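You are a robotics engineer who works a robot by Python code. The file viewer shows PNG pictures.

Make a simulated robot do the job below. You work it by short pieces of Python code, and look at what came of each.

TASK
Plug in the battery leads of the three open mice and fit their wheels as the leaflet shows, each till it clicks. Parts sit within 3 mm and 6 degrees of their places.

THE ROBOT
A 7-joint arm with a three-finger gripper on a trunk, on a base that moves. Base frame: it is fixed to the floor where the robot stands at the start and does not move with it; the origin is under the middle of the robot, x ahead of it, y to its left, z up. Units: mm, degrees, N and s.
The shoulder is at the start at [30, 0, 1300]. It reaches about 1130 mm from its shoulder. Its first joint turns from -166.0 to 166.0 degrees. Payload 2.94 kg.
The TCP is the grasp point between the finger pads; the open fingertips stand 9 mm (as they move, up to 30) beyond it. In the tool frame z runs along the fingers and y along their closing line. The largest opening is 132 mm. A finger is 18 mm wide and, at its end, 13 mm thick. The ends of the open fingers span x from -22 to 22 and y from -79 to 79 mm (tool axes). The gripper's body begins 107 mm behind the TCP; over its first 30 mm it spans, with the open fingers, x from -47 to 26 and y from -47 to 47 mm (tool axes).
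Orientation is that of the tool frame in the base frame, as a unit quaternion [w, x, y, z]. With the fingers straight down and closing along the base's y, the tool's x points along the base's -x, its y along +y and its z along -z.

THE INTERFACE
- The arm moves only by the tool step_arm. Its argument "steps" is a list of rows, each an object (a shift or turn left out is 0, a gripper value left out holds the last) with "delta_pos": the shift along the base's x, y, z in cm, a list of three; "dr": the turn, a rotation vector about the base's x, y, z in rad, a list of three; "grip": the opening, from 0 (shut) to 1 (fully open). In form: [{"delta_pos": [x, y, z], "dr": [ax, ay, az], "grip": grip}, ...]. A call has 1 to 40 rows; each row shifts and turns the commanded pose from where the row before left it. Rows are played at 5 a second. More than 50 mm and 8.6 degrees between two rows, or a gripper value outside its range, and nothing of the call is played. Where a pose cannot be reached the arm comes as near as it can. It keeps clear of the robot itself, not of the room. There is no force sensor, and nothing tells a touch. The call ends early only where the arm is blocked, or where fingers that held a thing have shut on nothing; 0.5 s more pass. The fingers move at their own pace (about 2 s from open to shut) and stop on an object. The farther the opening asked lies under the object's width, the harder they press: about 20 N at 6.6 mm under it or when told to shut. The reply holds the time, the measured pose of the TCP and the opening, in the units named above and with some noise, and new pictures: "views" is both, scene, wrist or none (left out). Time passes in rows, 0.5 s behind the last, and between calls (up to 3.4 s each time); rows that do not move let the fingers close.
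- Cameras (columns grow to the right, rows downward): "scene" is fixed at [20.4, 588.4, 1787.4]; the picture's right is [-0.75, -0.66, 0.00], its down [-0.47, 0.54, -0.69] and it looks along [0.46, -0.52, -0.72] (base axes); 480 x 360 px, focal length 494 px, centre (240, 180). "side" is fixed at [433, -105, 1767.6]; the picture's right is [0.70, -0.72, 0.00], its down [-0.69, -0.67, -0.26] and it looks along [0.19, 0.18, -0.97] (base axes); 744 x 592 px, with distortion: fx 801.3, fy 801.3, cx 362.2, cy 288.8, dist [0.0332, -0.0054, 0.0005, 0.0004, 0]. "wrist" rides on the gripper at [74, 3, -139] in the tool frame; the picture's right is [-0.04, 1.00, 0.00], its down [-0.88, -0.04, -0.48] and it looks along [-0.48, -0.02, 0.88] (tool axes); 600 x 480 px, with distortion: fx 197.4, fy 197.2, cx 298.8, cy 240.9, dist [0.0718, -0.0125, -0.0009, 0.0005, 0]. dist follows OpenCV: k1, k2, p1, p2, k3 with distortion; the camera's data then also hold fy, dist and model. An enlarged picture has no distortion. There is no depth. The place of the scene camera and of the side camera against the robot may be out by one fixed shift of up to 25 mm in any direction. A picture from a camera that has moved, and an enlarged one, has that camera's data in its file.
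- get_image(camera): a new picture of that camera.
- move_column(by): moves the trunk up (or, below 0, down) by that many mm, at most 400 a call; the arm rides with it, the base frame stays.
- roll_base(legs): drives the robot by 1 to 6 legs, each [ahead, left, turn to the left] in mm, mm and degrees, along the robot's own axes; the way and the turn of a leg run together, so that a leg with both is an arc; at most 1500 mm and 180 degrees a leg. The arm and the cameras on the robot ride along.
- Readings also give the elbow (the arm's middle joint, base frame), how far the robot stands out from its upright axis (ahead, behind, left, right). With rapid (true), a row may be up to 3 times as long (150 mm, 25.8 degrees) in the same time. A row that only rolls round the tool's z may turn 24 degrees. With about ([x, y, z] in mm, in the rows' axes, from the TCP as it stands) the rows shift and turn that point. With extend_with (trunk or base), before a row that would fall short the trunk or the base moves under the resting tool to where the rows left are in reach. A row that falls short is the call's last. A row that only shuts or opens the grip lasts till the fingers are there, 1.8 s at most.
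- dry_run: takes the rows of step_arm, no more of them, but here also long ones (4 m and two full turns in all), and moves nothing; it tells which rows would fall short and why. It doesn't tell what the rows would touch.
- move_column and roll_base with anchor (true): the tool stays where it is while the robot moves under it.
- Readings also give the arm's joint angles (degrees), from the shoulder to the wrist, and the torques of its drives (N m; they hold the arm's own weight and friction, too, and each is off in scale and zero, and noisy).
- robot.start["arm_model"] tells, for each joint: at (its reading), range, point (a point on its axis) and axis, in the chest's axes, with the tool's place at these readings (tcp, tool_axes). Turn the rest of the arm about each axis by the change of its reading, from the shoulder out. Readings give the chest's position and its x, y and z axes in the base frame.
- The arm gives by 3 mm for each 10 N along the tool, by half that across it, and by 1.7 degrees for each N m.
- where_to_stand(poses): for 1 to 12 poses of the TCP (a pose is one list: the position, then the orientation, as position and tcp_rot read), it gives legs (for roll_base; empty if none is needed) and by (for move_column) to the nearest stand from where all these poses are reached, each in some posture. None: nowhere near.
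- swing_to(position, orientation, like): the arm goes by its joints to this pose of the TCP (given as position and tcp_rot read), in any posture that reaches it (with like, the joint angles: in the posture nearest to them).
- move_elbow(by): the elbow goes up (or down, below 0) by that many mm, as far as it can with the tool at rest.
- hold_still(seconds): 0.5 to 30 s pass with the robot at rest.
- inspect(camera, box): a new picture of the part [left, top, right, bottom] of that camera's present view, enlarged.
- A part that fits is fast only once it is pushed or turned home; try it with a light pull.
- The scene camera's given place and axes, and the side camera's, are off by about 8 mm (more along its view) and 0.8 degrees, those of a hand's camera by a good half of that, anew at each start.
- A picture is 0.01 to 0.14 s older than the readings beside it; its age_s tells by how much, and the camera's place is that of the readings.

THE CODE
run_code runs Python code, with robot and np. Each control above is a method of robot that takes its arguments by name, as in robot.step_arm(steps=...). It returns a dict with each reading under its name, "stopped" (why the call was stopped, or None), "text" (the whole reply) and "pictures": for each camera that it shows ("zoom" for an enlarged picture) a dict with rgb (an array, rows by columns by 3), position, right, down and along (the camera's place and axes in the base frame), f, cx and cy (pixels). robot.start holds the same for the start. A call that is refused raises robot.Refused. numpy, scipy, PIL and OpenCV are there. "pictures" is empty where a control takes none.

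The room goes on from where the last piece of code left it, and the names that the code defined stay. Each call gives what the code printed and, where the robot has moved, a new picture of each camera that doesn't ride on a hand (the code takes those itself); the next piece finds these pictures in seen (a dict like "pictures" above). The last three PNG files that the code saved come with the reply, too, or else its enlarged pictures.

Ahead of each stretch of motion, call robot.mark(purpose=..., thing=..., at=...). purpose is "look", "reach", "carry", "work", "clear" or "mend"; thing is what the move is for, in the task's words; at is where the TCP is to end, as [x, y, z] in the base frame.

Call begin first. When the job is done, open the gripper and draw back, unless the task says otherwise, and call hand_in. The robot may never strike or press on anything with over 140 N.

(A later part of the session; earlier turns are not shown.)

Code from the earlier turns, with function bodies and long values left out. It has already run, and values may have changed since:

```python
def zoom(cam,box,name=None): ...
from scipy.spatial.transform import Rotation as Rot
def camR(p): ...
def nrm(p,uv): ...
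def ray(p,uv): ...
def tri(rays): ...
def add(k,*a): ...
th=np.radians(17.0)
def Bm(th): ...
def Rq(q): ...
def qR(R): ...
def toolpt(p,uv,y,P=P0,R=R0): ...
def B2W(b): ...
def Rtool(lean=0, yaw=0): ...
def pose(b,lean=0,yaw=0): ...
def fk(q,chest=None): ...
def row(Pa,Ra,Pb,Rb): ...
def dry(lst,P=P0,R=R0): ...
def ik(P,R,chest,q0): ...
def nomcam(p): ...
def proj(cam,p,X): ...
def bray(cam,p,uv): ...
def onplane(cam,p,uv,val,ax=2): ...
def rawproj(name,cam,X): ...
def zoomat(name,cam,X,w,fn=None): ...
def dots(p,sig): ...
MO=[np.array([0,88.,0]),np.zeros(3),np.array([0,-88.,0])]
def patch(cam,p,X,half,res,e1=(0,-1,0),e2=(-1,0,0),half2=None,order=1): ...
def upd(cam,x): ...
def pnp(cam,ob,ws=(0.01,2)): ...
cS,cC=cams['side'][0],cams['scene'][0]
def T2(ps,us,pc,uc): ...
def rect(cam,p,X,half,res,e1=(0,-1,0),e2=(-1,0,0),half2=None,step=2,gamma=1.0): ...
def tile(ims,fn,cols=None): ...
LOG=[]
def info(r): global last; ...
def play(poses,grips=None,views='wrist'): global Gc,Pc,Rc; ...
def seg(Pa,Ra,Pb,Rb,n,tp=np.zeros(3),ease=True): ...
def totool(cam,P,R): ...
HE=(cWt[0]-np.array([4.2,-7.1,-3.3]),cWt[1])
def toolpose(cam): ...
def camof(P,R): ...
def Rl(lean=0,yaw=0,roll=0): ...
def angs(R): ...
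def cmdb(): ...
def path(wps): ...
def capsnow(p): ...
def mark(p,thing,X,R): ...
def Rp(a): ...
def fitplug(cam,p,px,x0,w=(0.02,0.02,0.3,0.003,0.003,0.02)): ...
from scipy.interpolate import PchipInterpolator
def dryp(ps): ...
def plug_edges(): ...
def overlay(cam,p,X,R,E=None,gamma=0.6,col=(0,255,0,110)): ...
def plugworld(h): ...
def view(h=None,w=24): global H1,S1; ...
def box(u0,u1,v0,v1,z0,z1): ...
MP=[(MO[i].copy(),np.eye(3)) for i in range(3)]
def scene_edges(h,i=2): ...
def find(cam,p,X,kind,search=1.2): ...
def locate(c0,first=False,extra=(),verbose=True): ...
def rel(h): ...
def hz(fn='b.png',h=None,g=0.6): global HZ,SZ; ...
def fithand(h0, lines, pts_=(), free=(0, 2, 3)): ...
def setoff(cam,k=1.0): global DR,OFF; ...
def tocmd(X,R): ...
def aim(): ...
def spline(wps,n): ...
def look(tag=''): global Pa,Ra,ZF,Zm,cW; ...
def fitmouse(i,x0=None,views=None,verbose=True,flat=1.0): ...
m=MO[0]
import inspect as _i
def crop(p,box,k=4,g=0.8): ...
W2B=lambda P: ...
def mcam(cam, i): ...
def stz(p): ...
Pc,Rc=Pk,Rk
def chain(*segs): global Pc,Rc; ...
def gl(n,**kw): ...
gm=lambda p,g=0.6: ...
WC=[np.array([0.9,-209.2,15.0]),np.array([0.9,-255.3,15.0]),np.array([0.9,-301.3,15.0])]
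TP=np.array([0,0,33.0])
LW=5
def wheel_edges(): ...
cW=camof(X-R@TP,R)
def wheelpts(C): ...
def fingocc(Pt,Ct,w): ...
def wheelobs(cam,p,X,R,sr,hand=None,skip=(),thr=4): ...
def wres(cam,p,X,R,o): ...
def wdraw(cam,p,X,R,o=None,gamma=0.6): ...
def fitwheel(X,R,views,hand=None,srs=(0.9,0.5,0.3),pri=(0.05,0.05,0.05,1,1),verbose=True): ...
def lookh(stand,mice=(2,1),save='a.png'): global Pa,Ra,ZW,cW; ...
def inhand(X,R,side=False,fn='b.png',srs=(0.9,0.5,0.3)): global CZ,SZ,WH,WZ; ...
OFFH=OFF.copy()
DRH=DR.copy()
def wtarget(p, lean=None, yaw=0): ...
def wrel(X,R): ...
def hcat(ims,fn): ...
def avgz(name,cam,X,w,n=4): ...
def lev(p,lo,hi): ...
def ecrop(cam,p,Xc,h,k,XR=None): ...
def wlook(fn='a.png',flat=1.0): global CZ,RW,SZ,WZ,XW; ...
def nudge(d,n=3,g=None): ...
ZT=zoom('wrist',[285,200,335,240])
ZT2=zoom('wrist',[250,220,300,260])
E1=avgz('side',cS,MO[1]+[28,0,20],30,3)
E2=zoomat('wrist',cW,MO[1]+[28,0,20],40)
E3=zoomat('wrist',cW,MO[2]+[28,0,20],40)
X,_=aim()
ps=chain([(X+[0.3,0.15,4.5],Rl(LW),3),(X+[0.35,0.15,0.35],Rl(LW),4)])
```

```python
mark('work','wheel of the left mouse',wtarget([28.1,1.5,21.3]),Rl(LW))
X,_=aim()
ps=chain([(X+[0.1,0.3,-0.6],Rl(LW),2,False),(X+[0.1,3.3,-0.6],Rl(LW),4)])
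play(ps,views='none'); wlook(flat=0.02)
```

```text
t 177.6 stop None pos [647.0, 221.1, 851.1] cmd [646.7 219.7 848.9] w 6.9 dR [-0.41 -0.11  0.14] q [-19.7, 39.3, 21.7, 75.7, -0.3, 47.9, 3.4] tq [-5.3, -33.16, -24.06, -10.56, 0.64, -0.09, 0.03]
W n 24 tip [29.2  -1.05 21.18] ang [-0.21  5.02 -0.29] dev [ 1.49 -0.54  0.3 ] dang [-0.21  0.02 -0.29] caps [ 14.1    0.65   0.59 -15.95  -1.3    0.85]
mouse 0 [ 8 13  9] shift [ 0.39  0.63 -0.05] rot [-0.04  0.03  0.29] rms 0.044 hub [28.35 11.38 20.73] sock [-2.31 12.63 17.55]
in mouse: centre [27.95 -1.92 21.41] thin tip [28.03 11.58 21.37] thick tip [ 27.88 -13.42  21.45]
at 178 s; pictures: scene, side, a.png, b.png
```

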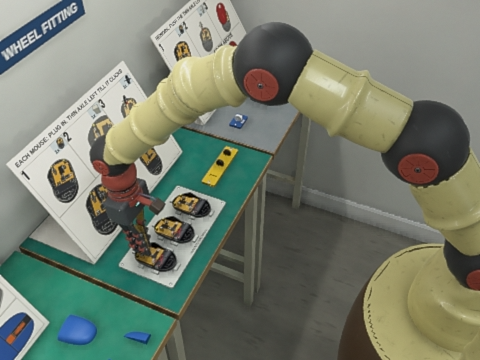

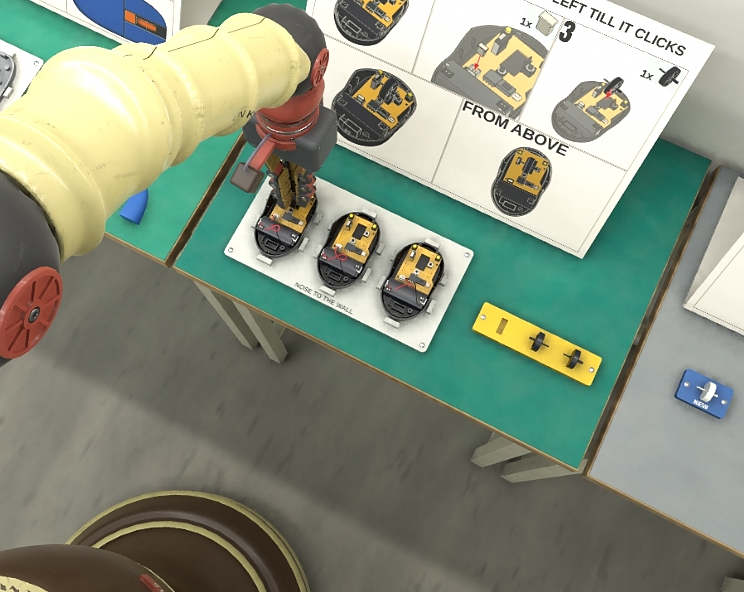

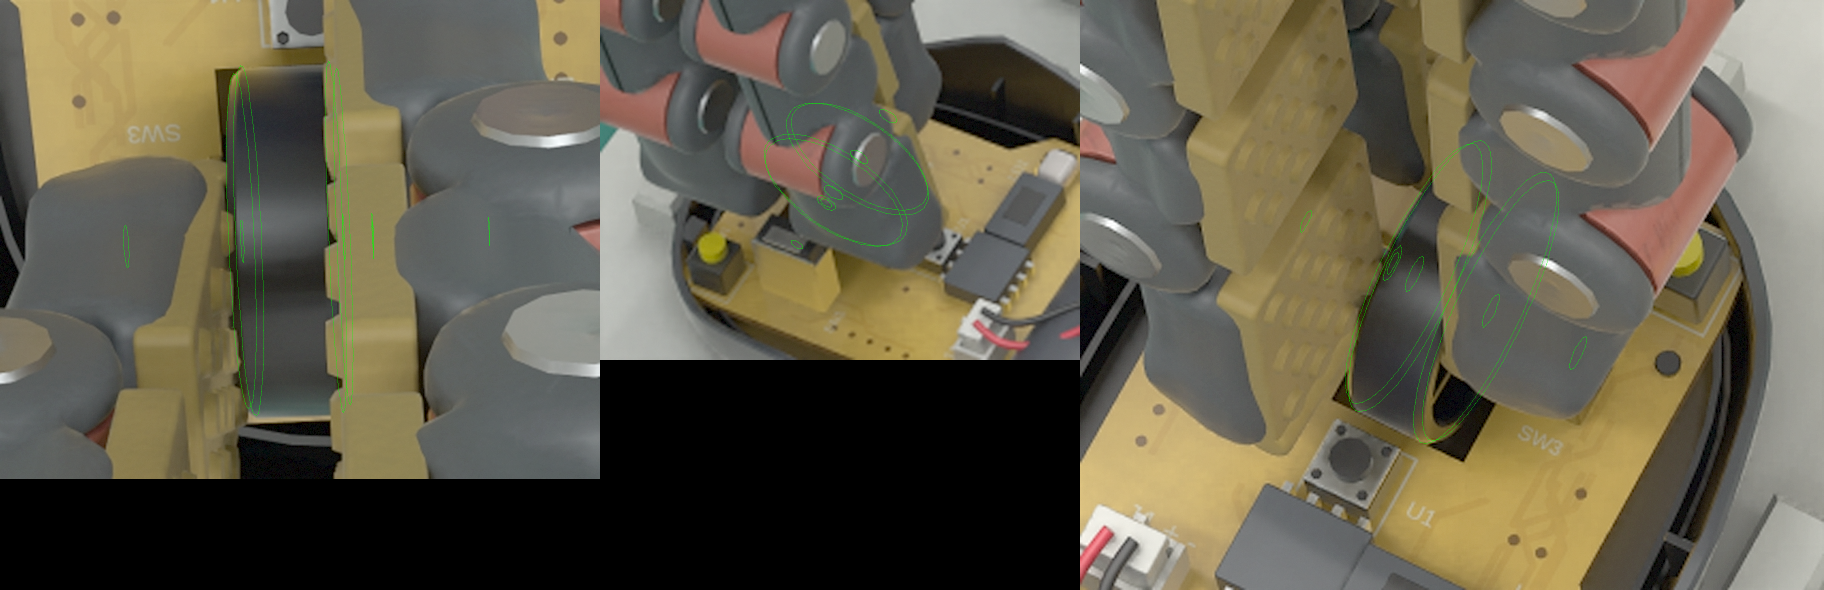

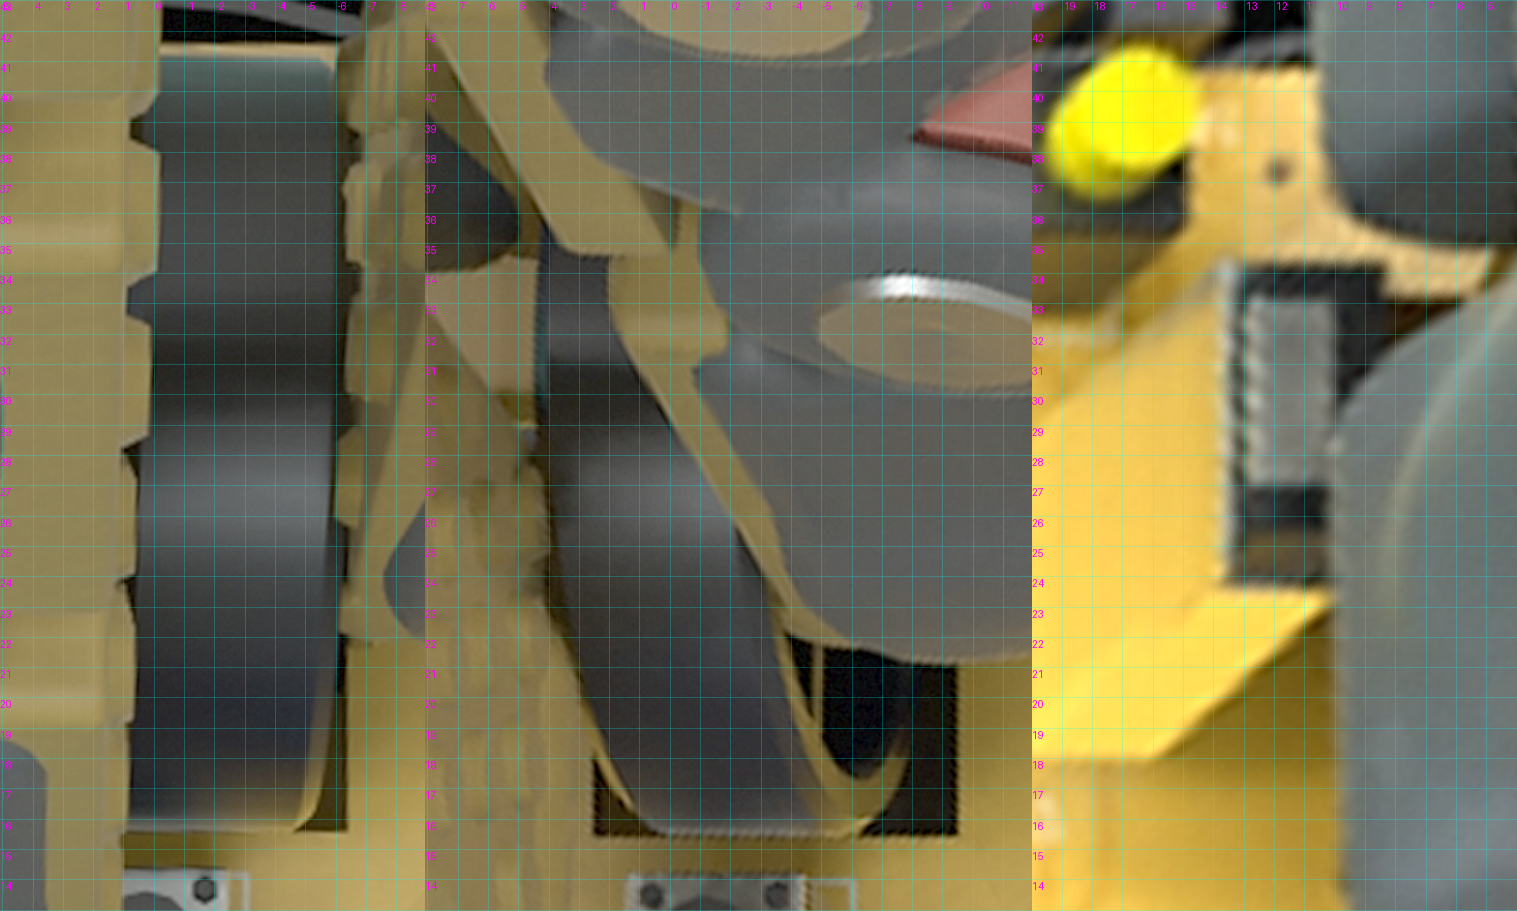

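```python
X,_=aim()
ps=chain([(X+[0,3.0,-0.3],Rl(LW),3,False),(X+[0,6.6,-2.2],Rl(LW),4,False)])
play(ps,views='none'); wlook(flat=0.02)
```

```text
t 179.2 stop None pos [645.5, 221.5, 851.0] cmd [644.8 226.  846.7] w 7.3 dR [-0.83 -0.41  0.27] q [-20.4, 39.4, 21.7, 75.5, -1.3, 48.0, 4.5] tq [-11.94, -29.52, -21.73, -10.39, 3.06, -0.35, 0.18]
Traceback (most recent call last):
  File "code74", line 22, in look
    cW,Zm,ob=locate(camof(X-R@TP,R),verbose=False)
             ~~~~~~^^^^^^^^^^^^^^^^^^^^^^^^^^^^^^^
  File "code54", line 14, in locate
    c,e=pnp(c,ob,(0.03,30) if it==0 else (0.003,1))
        ~~~^^^^^^^^^^^^^^^^^^^^^^^^^^^^^^^^^^^^^^^^
  File "code19", line 34, in pnp
    s=least_squares(f,np.zeros(6),x_scale=[1,1,1,.003,.003,.003],loss='soft_l1',f_scale=0.15)
  File "code19", line 33, in f
    return np.r_[np.concatenate([(proj(c,p,X)[0]-uv)/p['f']*np.linalg.norm(X-c[0]) for p,X,uv in ob]),x[:3]*ws[0],x[3:]*ws[1]]
                 ~~~~~~~~~~~~~~^^^^^^^^^^^^^^^^^^^^^^^^^^^^^^^^^^^^^^^^^^^^^^^^^^^^^^^^^^^^^^^^^^^^^^
ValueError: need at least one array to concatenate
at 179 s; pictures: scene, side, 1214_zoom.png, 1215_zoom.png, 1216_zoom.png
```

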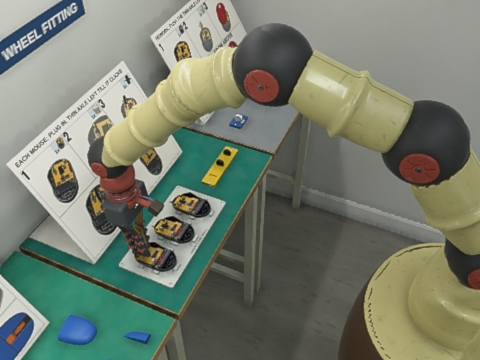

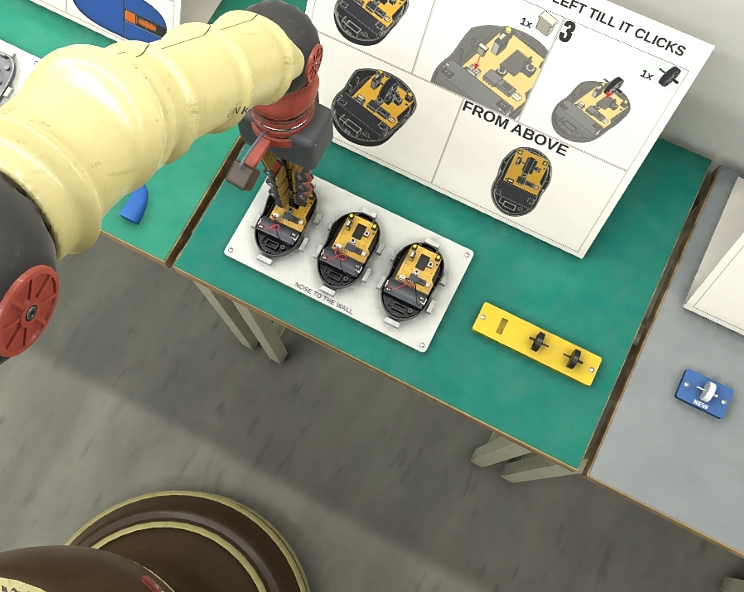

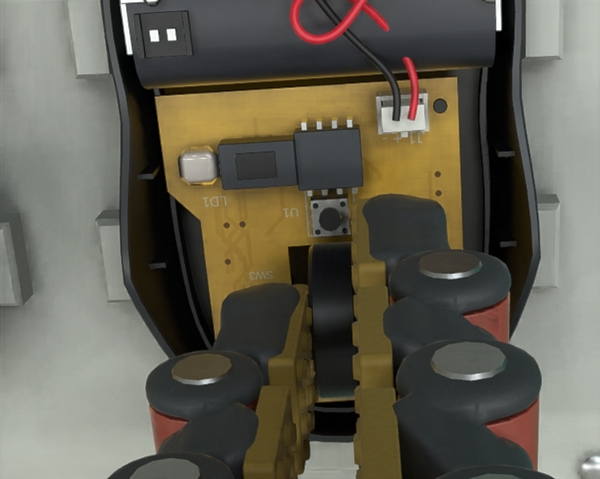

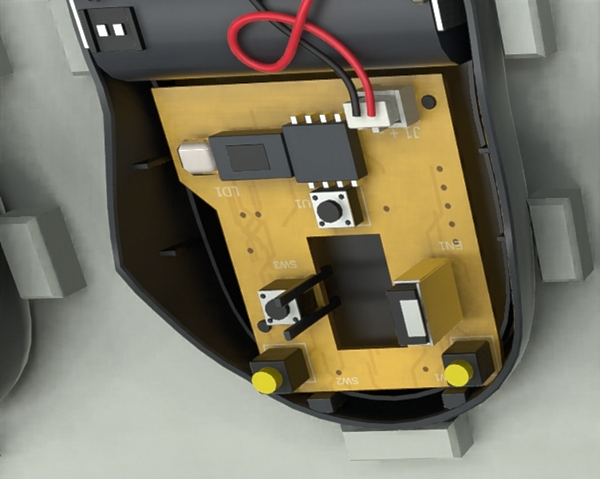

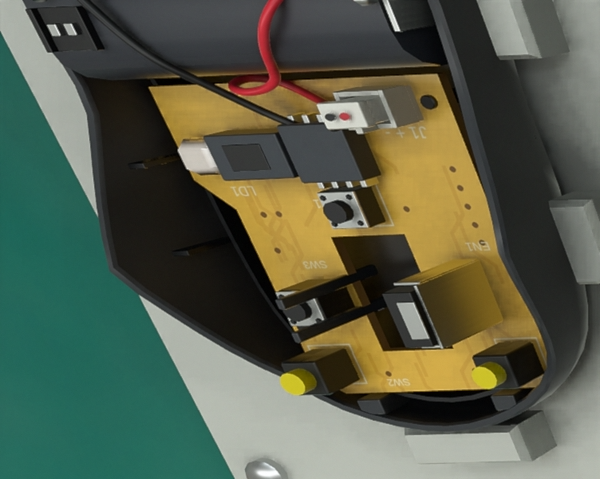

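```python
def look(tag=''):
    global cW,Zm,ZF,Pa,Ra
    X,R=aim(); g=Bm(th)@(np.array(last['position'])-Pc)-[-0.5,0,2.2]; g=np.where(abs(g)>1.5,g,0)
    cW,Zm,ob=locate(camof(X+g-R@TP,R),verbose=False)
    Pa,Ra=toolpose(cW); ZF=zoom('wrist',[240,195,340,275])
    print(tag,'n',len(ob),'tip',Pa+Ra@TP-m,'ang',angs(Ra),'dev',Pa+Ra@TP-X,'dang',angs(Ra)-angs(R))
    LOG.append(dict(P=Pc.copy(),R=Rc.copy(),cam=cW,r={k:v for k,v in last.items() if k!='pictures'},ZF=ZF,tag=tag,nom=nomcam(ZF)))
wlook(flat=0.02)
```

```text
W n 24 tip [29.47  1.86 21.53] ang [-0.88  4.98  0.02] dev [ 1.76 -4.22  2.85] dang [-0.88 -0.02  0.02]
mouse 0 [ 9 12  7] shift [0.61 0.2  0.86] rot [-2.01  0.32  1.07] rms 0.042 hub [28.51 12.04 21.11] sock [-2.17 12.76 18.04]
in mouse: centre [27.92  0.32 21.03] thin tip [28.11 13.81 21.31] thick tip [ 27.75 -11.18  20.8 ]
at 179 s; pictures: a.png, b.png
```

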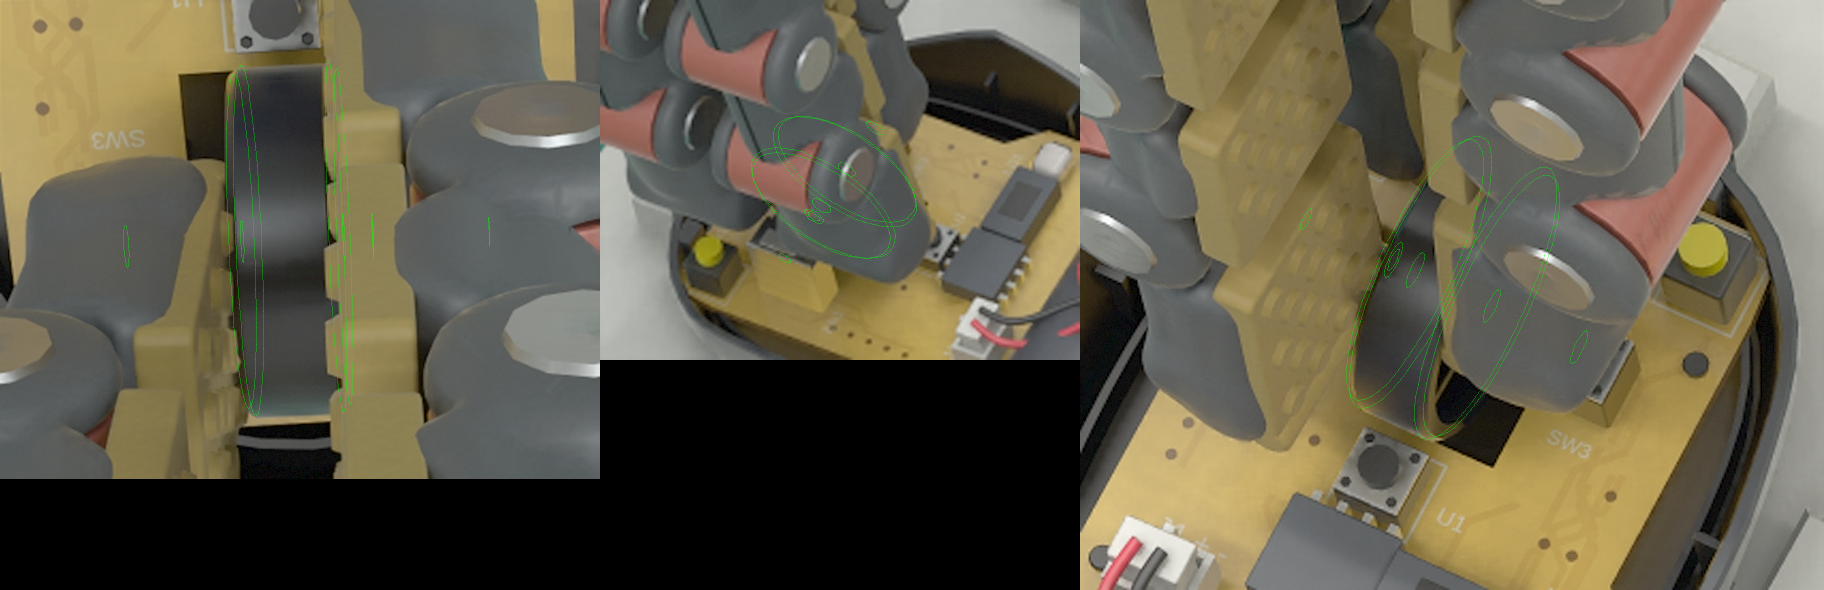

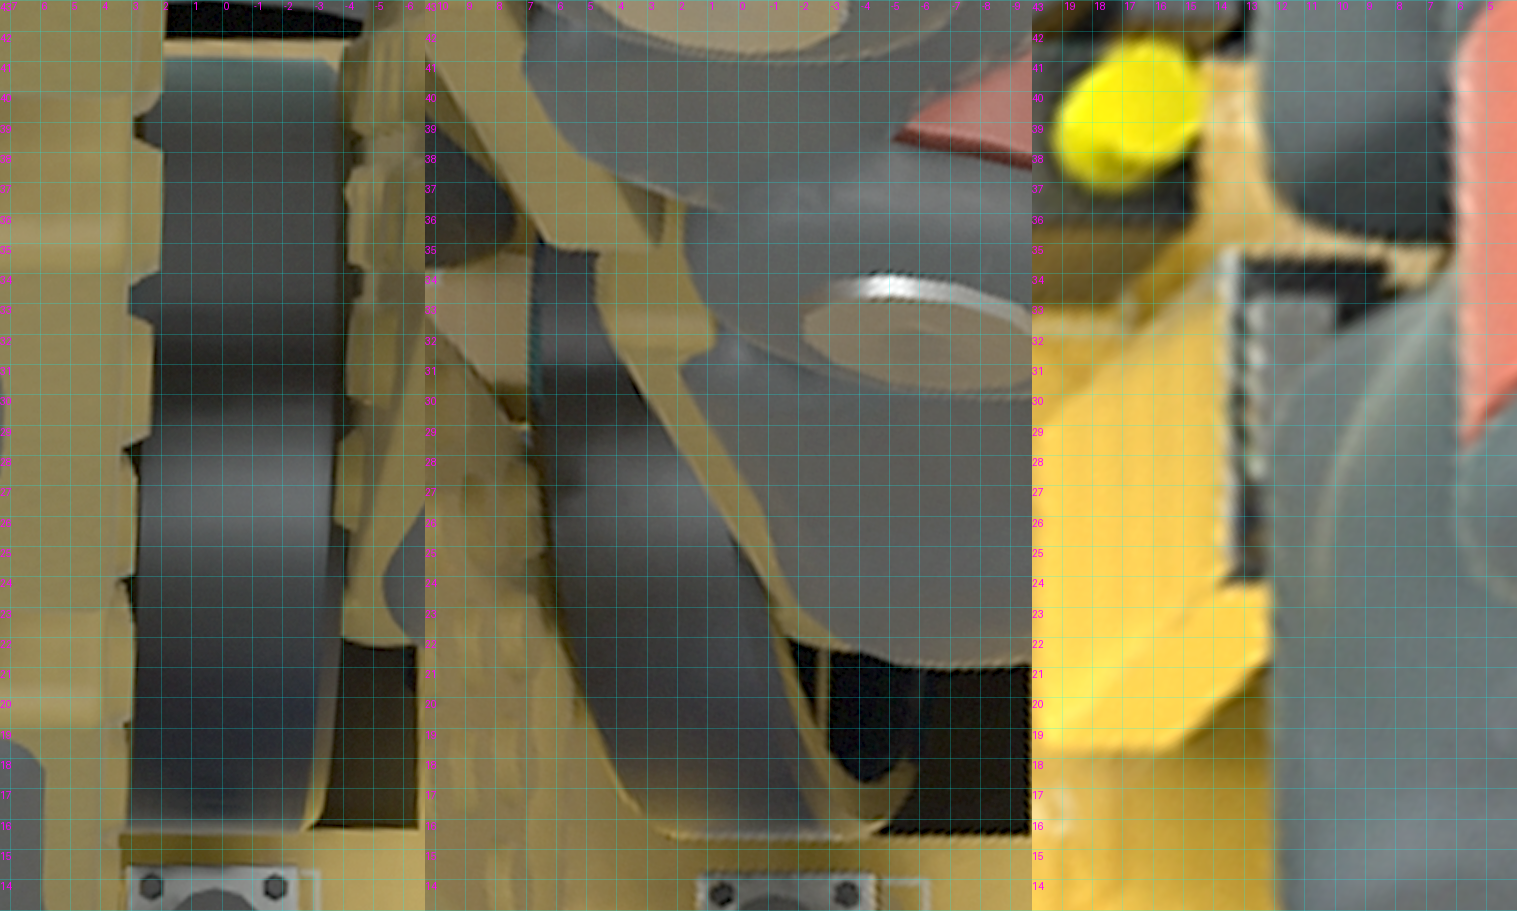

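```python
X,_=aim(); print(X-m)
ps=chain([(m+[27.8,1.6,21.1],Rl(LW),4,False),(m+[27.8,0.0,21.4],Rl(LW),3,False)])
play(ps,views='none'); wlook(flat=0.02)
```

```text
[27.71  6.09 18.68]
t 180.9 stop None pos [643.8, 222.3, 851.6] cmd [646.6 220.2 849.5] w 7.3 dR [-0.19 -0.09  0.11] q [-19.9, 39.1, 21.8, 75.8, -0.3, 47.9, 3.5] tq [-3.81, -34.76, -24.22, -11.45, 0.34, -0.13, -0.03]
W n 24 tip [28.32  1.41 21.53] ang [-0.17  5.02 -0.27] dev [0.52 1.41 0.13] dang [-0.17  0.02 -0.27]
mouse 0 [ 9 12  6] shift [-0.45  0.34  0.67] rot [-1.61  0.08  0.18] rms 0.079 hub [27.54 11.61 21.12] sock [-3.11 12.82 17.93]
in mouse: centre [27.91  0.3  21.09] thin tip [27.96 13.8  21.43] thick tip [ 27.86 -11.19  20.81]
at 181 s; pictures: scene, side, a.png, b.png
```

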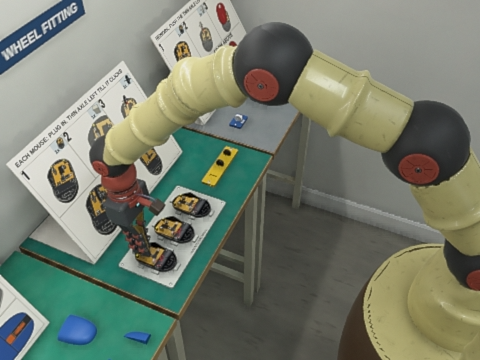

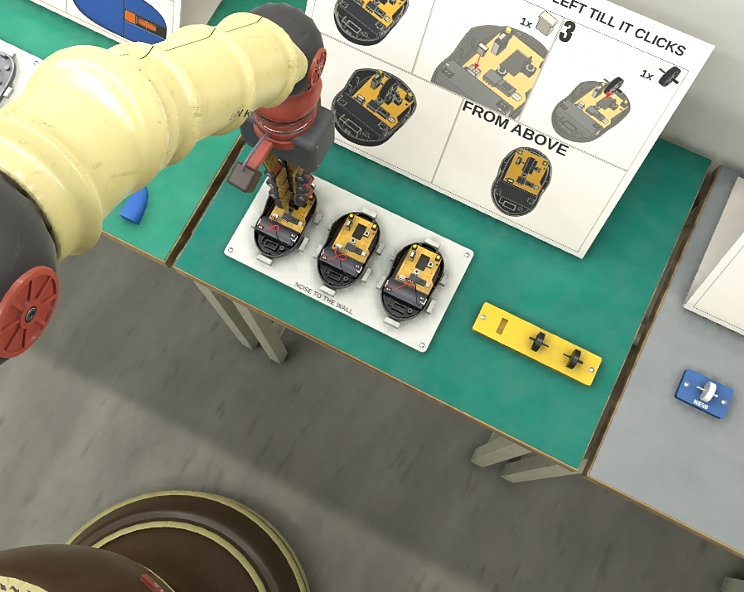

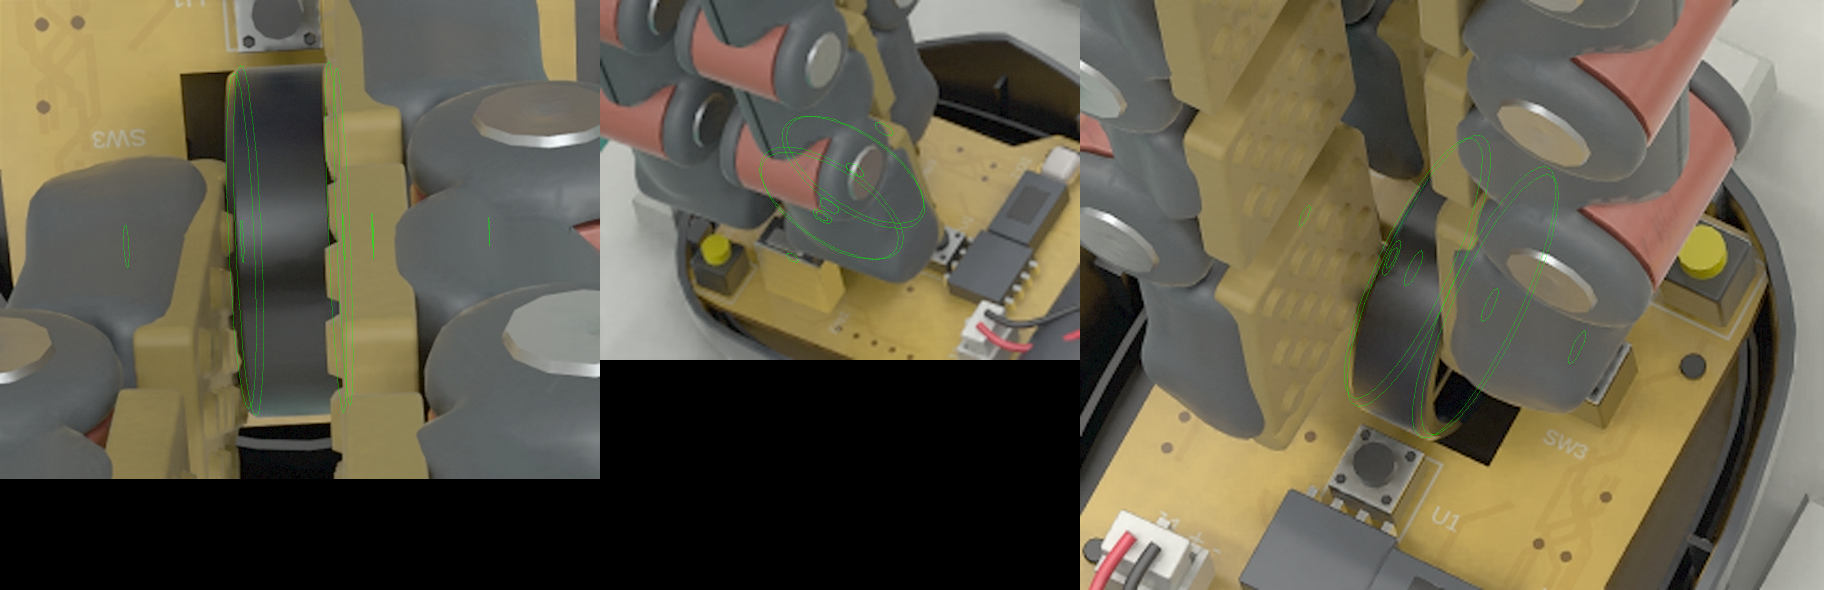

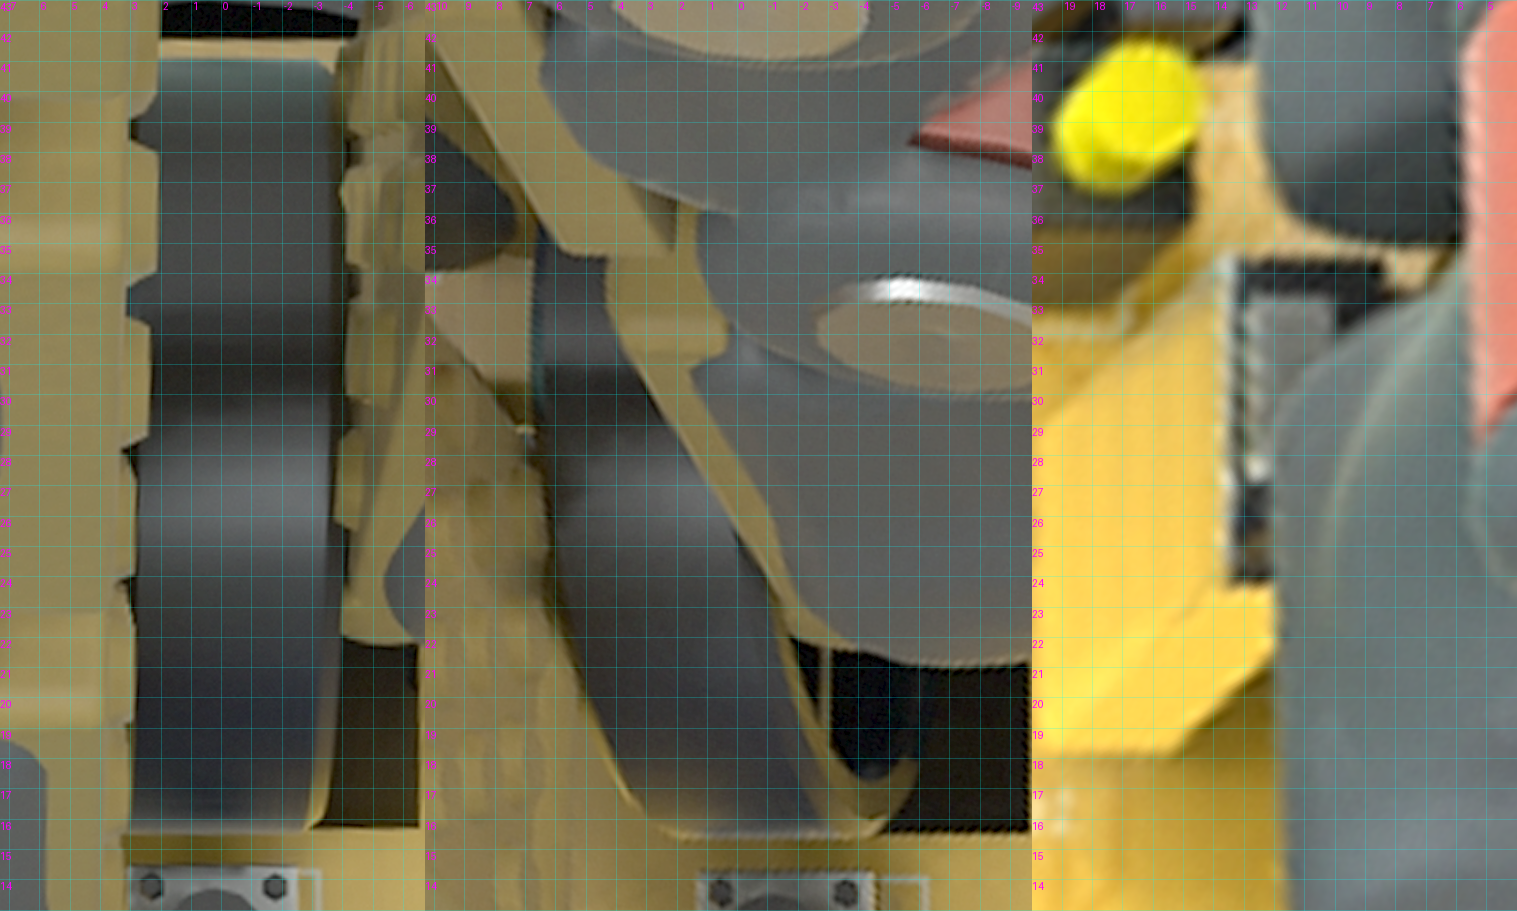

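```python
nudge([0,-0.8,0],2); wlook(flat=0.02)
```

```text
t 181.4 stop None pos [645.0, 220.3, 852.2] cmd [646.9 219.5 849.5] w 7.3 dR [-0.29 -0.22 -0.11] q [-19.8, 39.1, 21.8, 75.9, -0.3, 47.8, 3.4] tq [-4.21, -34.07, -25.22, -11.01, 0.33, -0.08, 0.07]
W n 24 tip [28.05 -0.1  21.59] ang [-0.14  5.04 -0.31] dev [0.25 0.7  0.19] dang [-0.14  0.04 -0.31]
mouse 0 [ 9 12  7] shift [-0.72 -1.18  0.71] rot [-1.64  0.02  0.11] rms 0.069 hub [27.27 10.06 21.19] sock [-3.39 11.31 17.96]
in mouse: centre [27.92  0.34 21.08] thin tip [27.97 13.84 21.43] thick tip [ 27.89 -11.15  20.78]
at 181 s; pictures: scene, side, a.png, b.png
```

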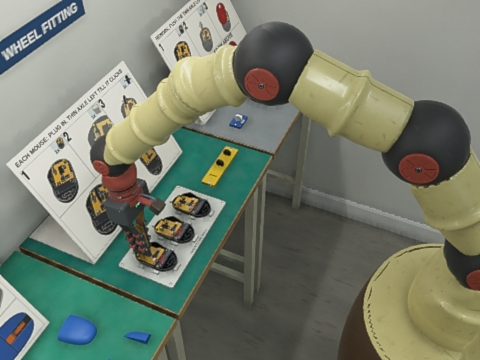

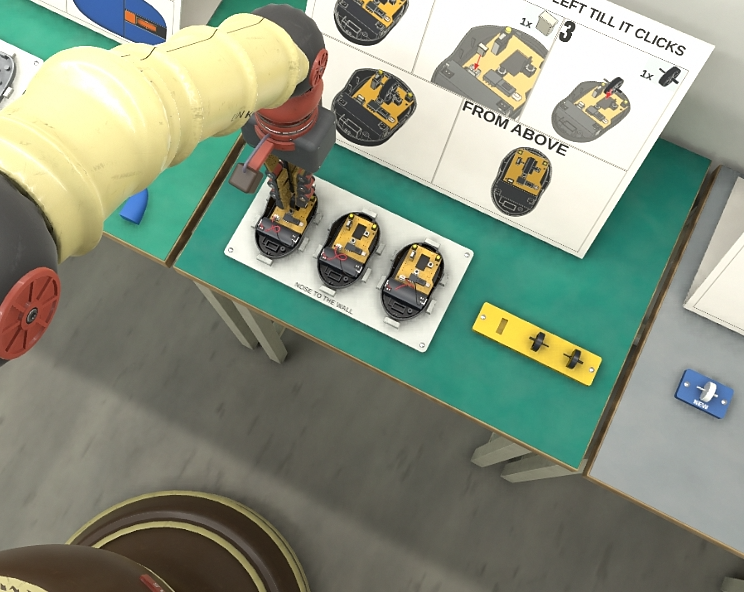

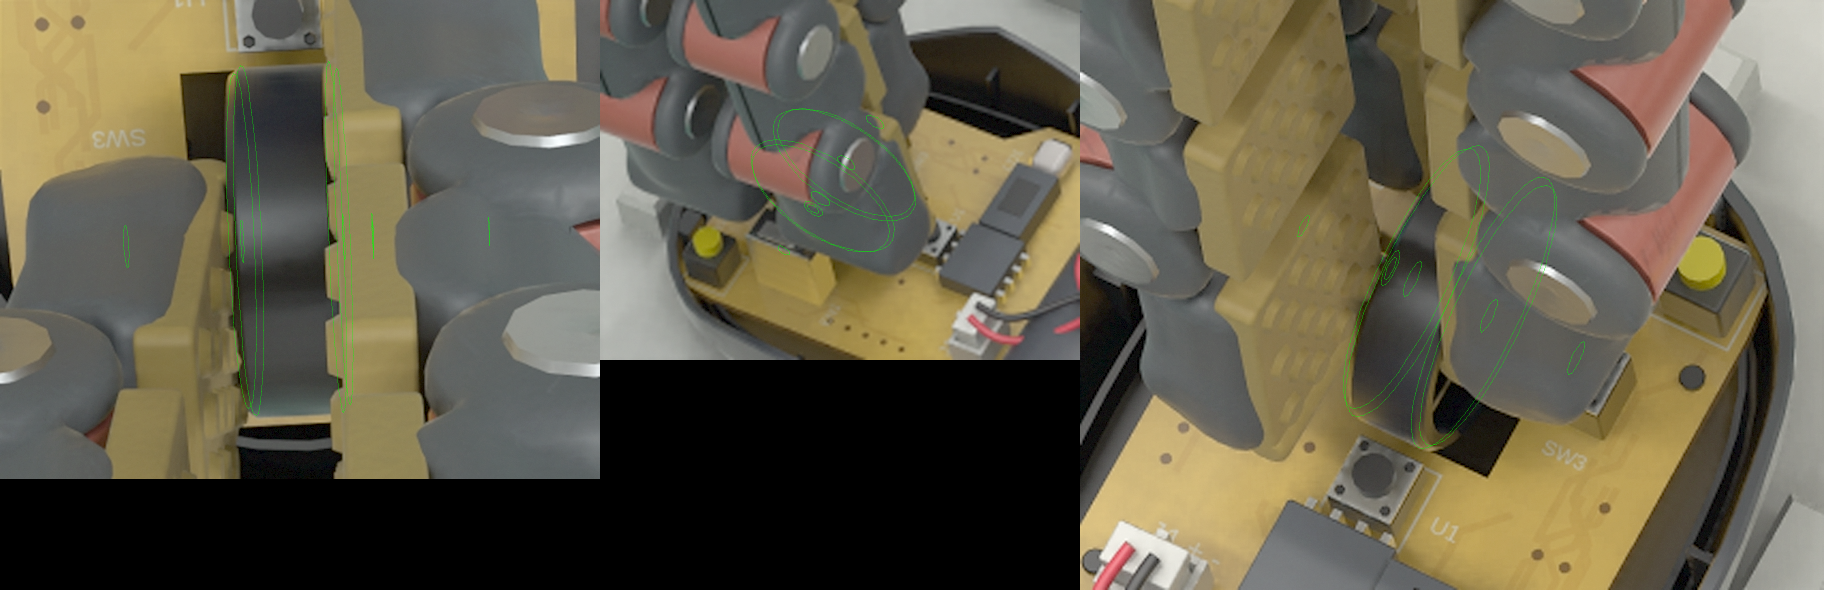

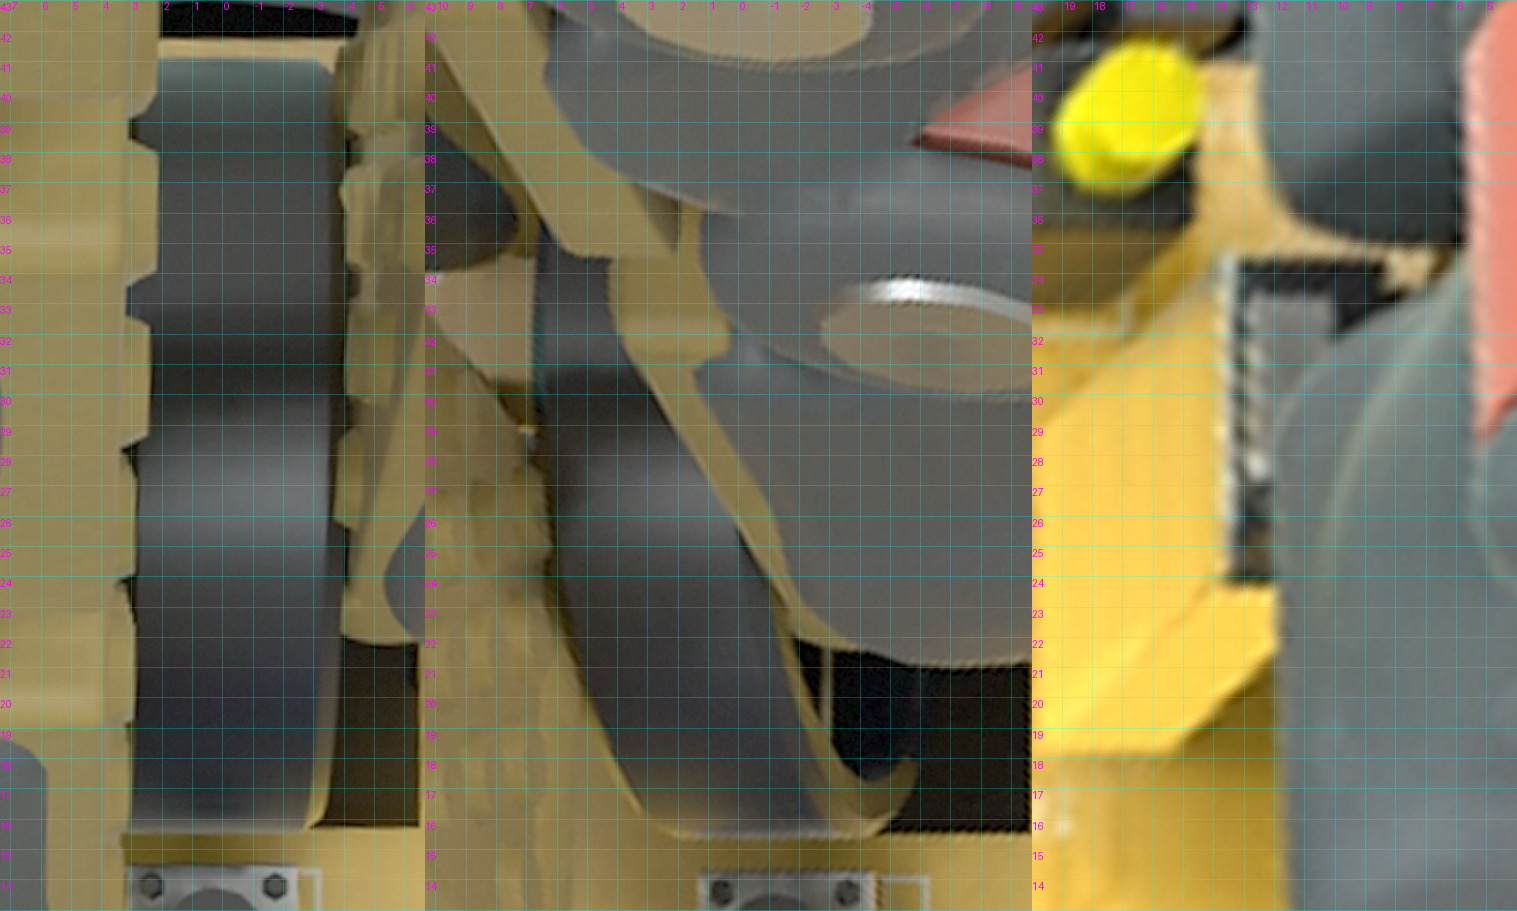

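```python
X,_=aim()
mark('clear','wheel of the left mouse',X+[0,0.6,12],Rl(LW))
ps=chain([(X+[0.2,0.7,0],Rl(LW),1,False)],2,[(X+[0.2,0.7,11],Rl(LW),3,False)])
play(ps,gl(len(ps),r0=10.5),views='none')
OFFM=np.array([-3.2,-6.5,4.8]); DRM=Rot.from_rotvec(np.radians([0.1,0.05,0.12])).as_matrix()
OFF=OFFH.copy(); DR=DRH.copy()
TP=np.array([0.3,0,34.5]); X,_=aim()
mark('reach','second wheel (the reversed one)',WC[1],Rl(-LW,-180))
ps=spline([(0.10,X+[-1,-8,16],LW,-6),(0.5,0.5*(X+WC[1])+[0,0,32],0,-90),(0.88,WC[1]+[0,8,30],-LW,-176),(1,WC[1]+[0,0,12],-LW,-180)],34)
print(max(np.degrees(Rot.from_matrix(a[1]@b[1].T).magnitude()) for a,b in zip(ps[1:],ps[:-1])))
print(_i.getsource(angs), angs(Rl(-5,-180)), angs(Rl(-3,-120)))
print(dryp(ps))
look('W'); fitmouse(0,x0=[-0.5,-0.5,-0.1,0,0,0],flat=0.02)
Pm,Rm=MP[0]; XW=Pm+Rm@[28,0,20.8]
WZ=zoomat('wrist',cW,XW,44); CZ=zoomat('scene',cC,XW,24); SZ=zoomat('side',cS,XW,36)
hcat([wdraw(c,p,XW,Rm) for c,p in ((cW,WZ),(cC,CZ),(cS,SZ))],'a.png')
```

```text
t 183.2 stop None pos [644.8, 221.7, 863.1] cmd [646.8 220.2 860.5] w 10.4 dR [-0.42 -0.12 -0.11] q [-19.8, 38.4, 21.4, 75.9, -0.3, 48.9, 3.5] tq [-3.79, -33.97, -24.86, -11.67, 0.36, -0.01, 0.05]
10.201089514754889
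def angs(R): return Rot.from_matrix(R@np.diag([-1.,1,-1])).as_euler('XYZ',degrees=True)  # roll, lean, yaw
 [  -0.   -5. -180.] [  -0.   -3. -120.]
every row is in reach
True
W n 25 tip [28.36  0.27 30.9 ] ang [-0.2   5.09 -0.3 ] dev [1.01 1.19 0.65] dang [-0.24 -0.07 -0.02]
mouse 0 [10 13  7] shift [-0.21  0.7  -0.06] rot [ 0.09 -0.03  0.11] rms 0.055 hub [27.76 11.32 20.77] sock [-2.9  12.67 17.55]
at 183 s; pictures: scene, side, a.png
```

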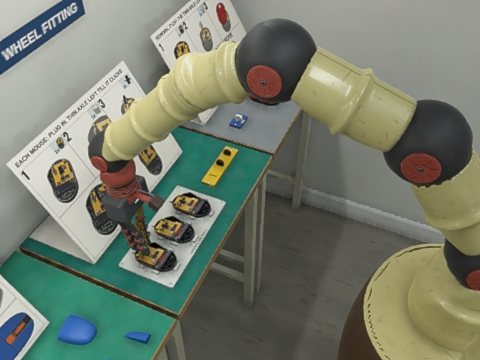

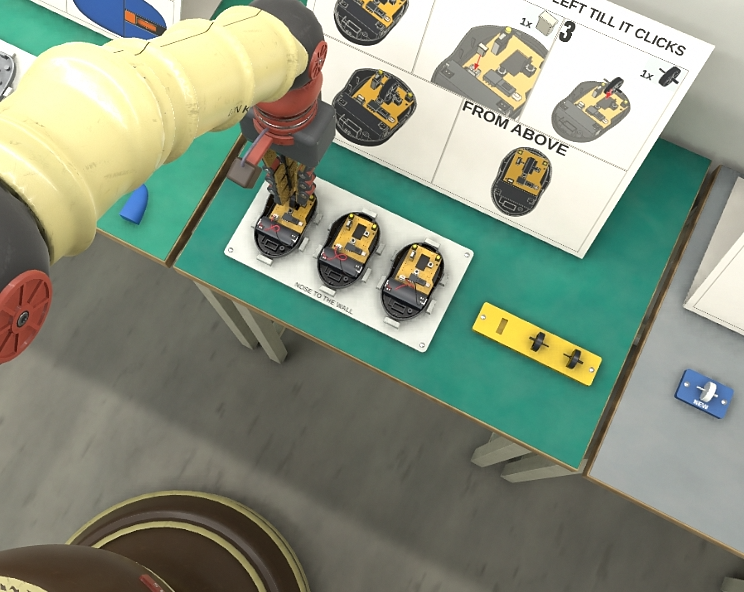

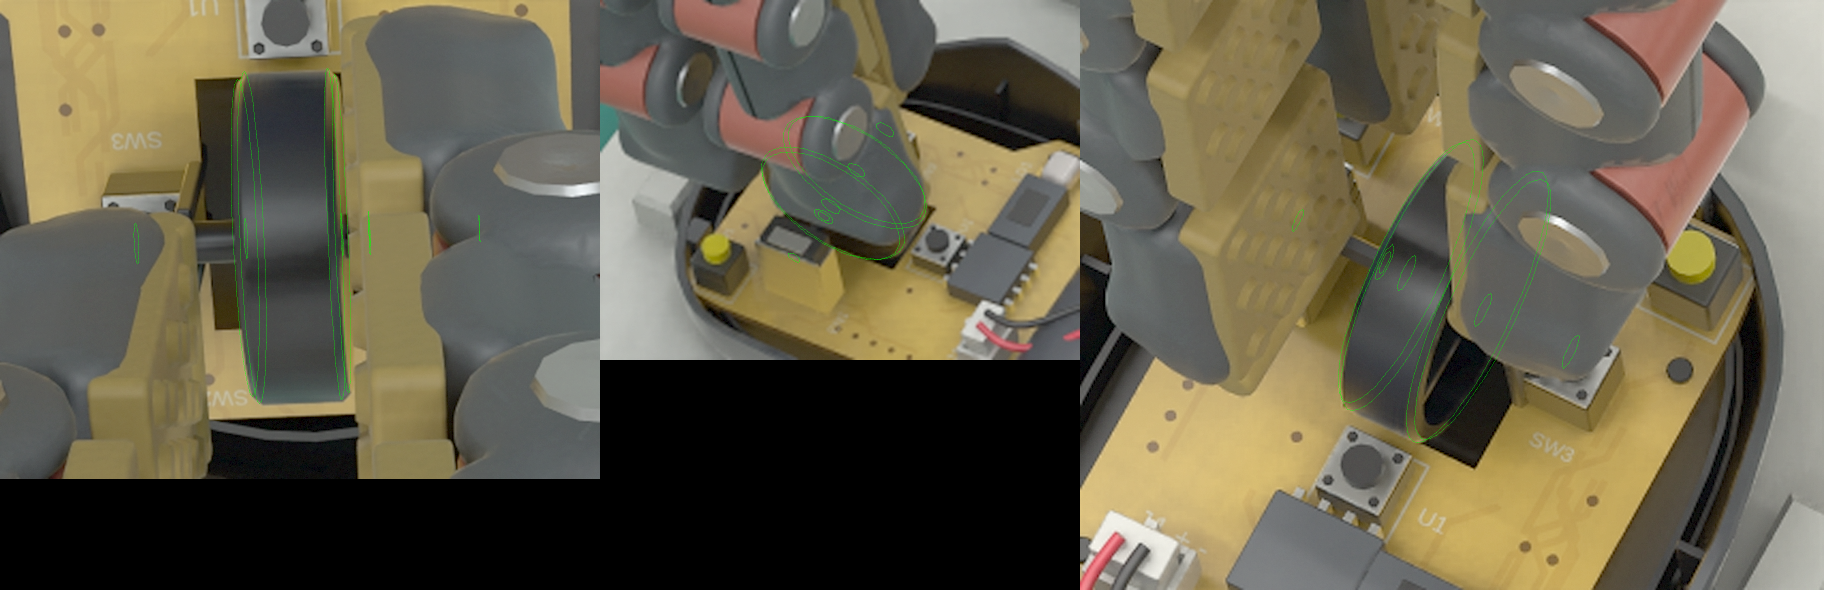

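```python
def turnpath(wps,l0,l1,y0,y1,n,a,b):
    # position by spline; lean and yaw by a trapezoid between rows a and b
    X0,_=aim(); f=PchipInterpolator([0]+[w[0] for w in wps],np.array([X0]+[w[1] for w in wps]))
    k=np.arange(1,n+1); v=np.clip(np.minimum(k-a,b+1-k)/3,0,1); c=np.cumsum(v)/v.sum(); out=[]
    for i in k:
        s=i/n; s=0.5*s+0.5*s*s*(3-2*s); out.append(tocmd(f(s),Rl(l0+(l1-l0)*c[i-1],y0+(y1-y0)*c[i-1])))
    print('max turn',max(np.degrees(Rot.from_matrix(p[1]@q[1].T).magnitude()) for p,q in zip(out,[(Pc,Rc)]+out[:-1])))
    return out
X,_=aim()
ps=turnpath([(0.08,X+[-1,-6,14]),(0.5,0.5*(X+WC[1])+[0,0,30]),(0.9,WC[1]+[0,6,27]),(1,WC[1]+[0,0,12])],LW,-LW,0,-180,28,1,26)
play(ps,gl(len(ps),r6=14),views='none')
lookh([1,2],mice=(2,))
```

```text
max turn 7.838136192426716
t 189.7 stop None pos [714.5, -117.2, 859.0] cmd [ 715.7 -116.8  856.9] w 14.2 dR [-0.18 -0.01  0.14] q [10.6, 37.2, 23.7, 75.5, 3.4, 38.6, 149.8] tq [-3.75, -34.01, -25.9, -12.62, 0.32, -0.66, 0.03]
n [39, 55] 12 med 0.009 TP [   1.51 -255.32   26.35] ang [  -0.49   -5.11 -179.76] dev [ 0.57  0.   -0.53] [-0.51 -0.11  0.24]
at 190 s; pictures: scene, side, a.png
```

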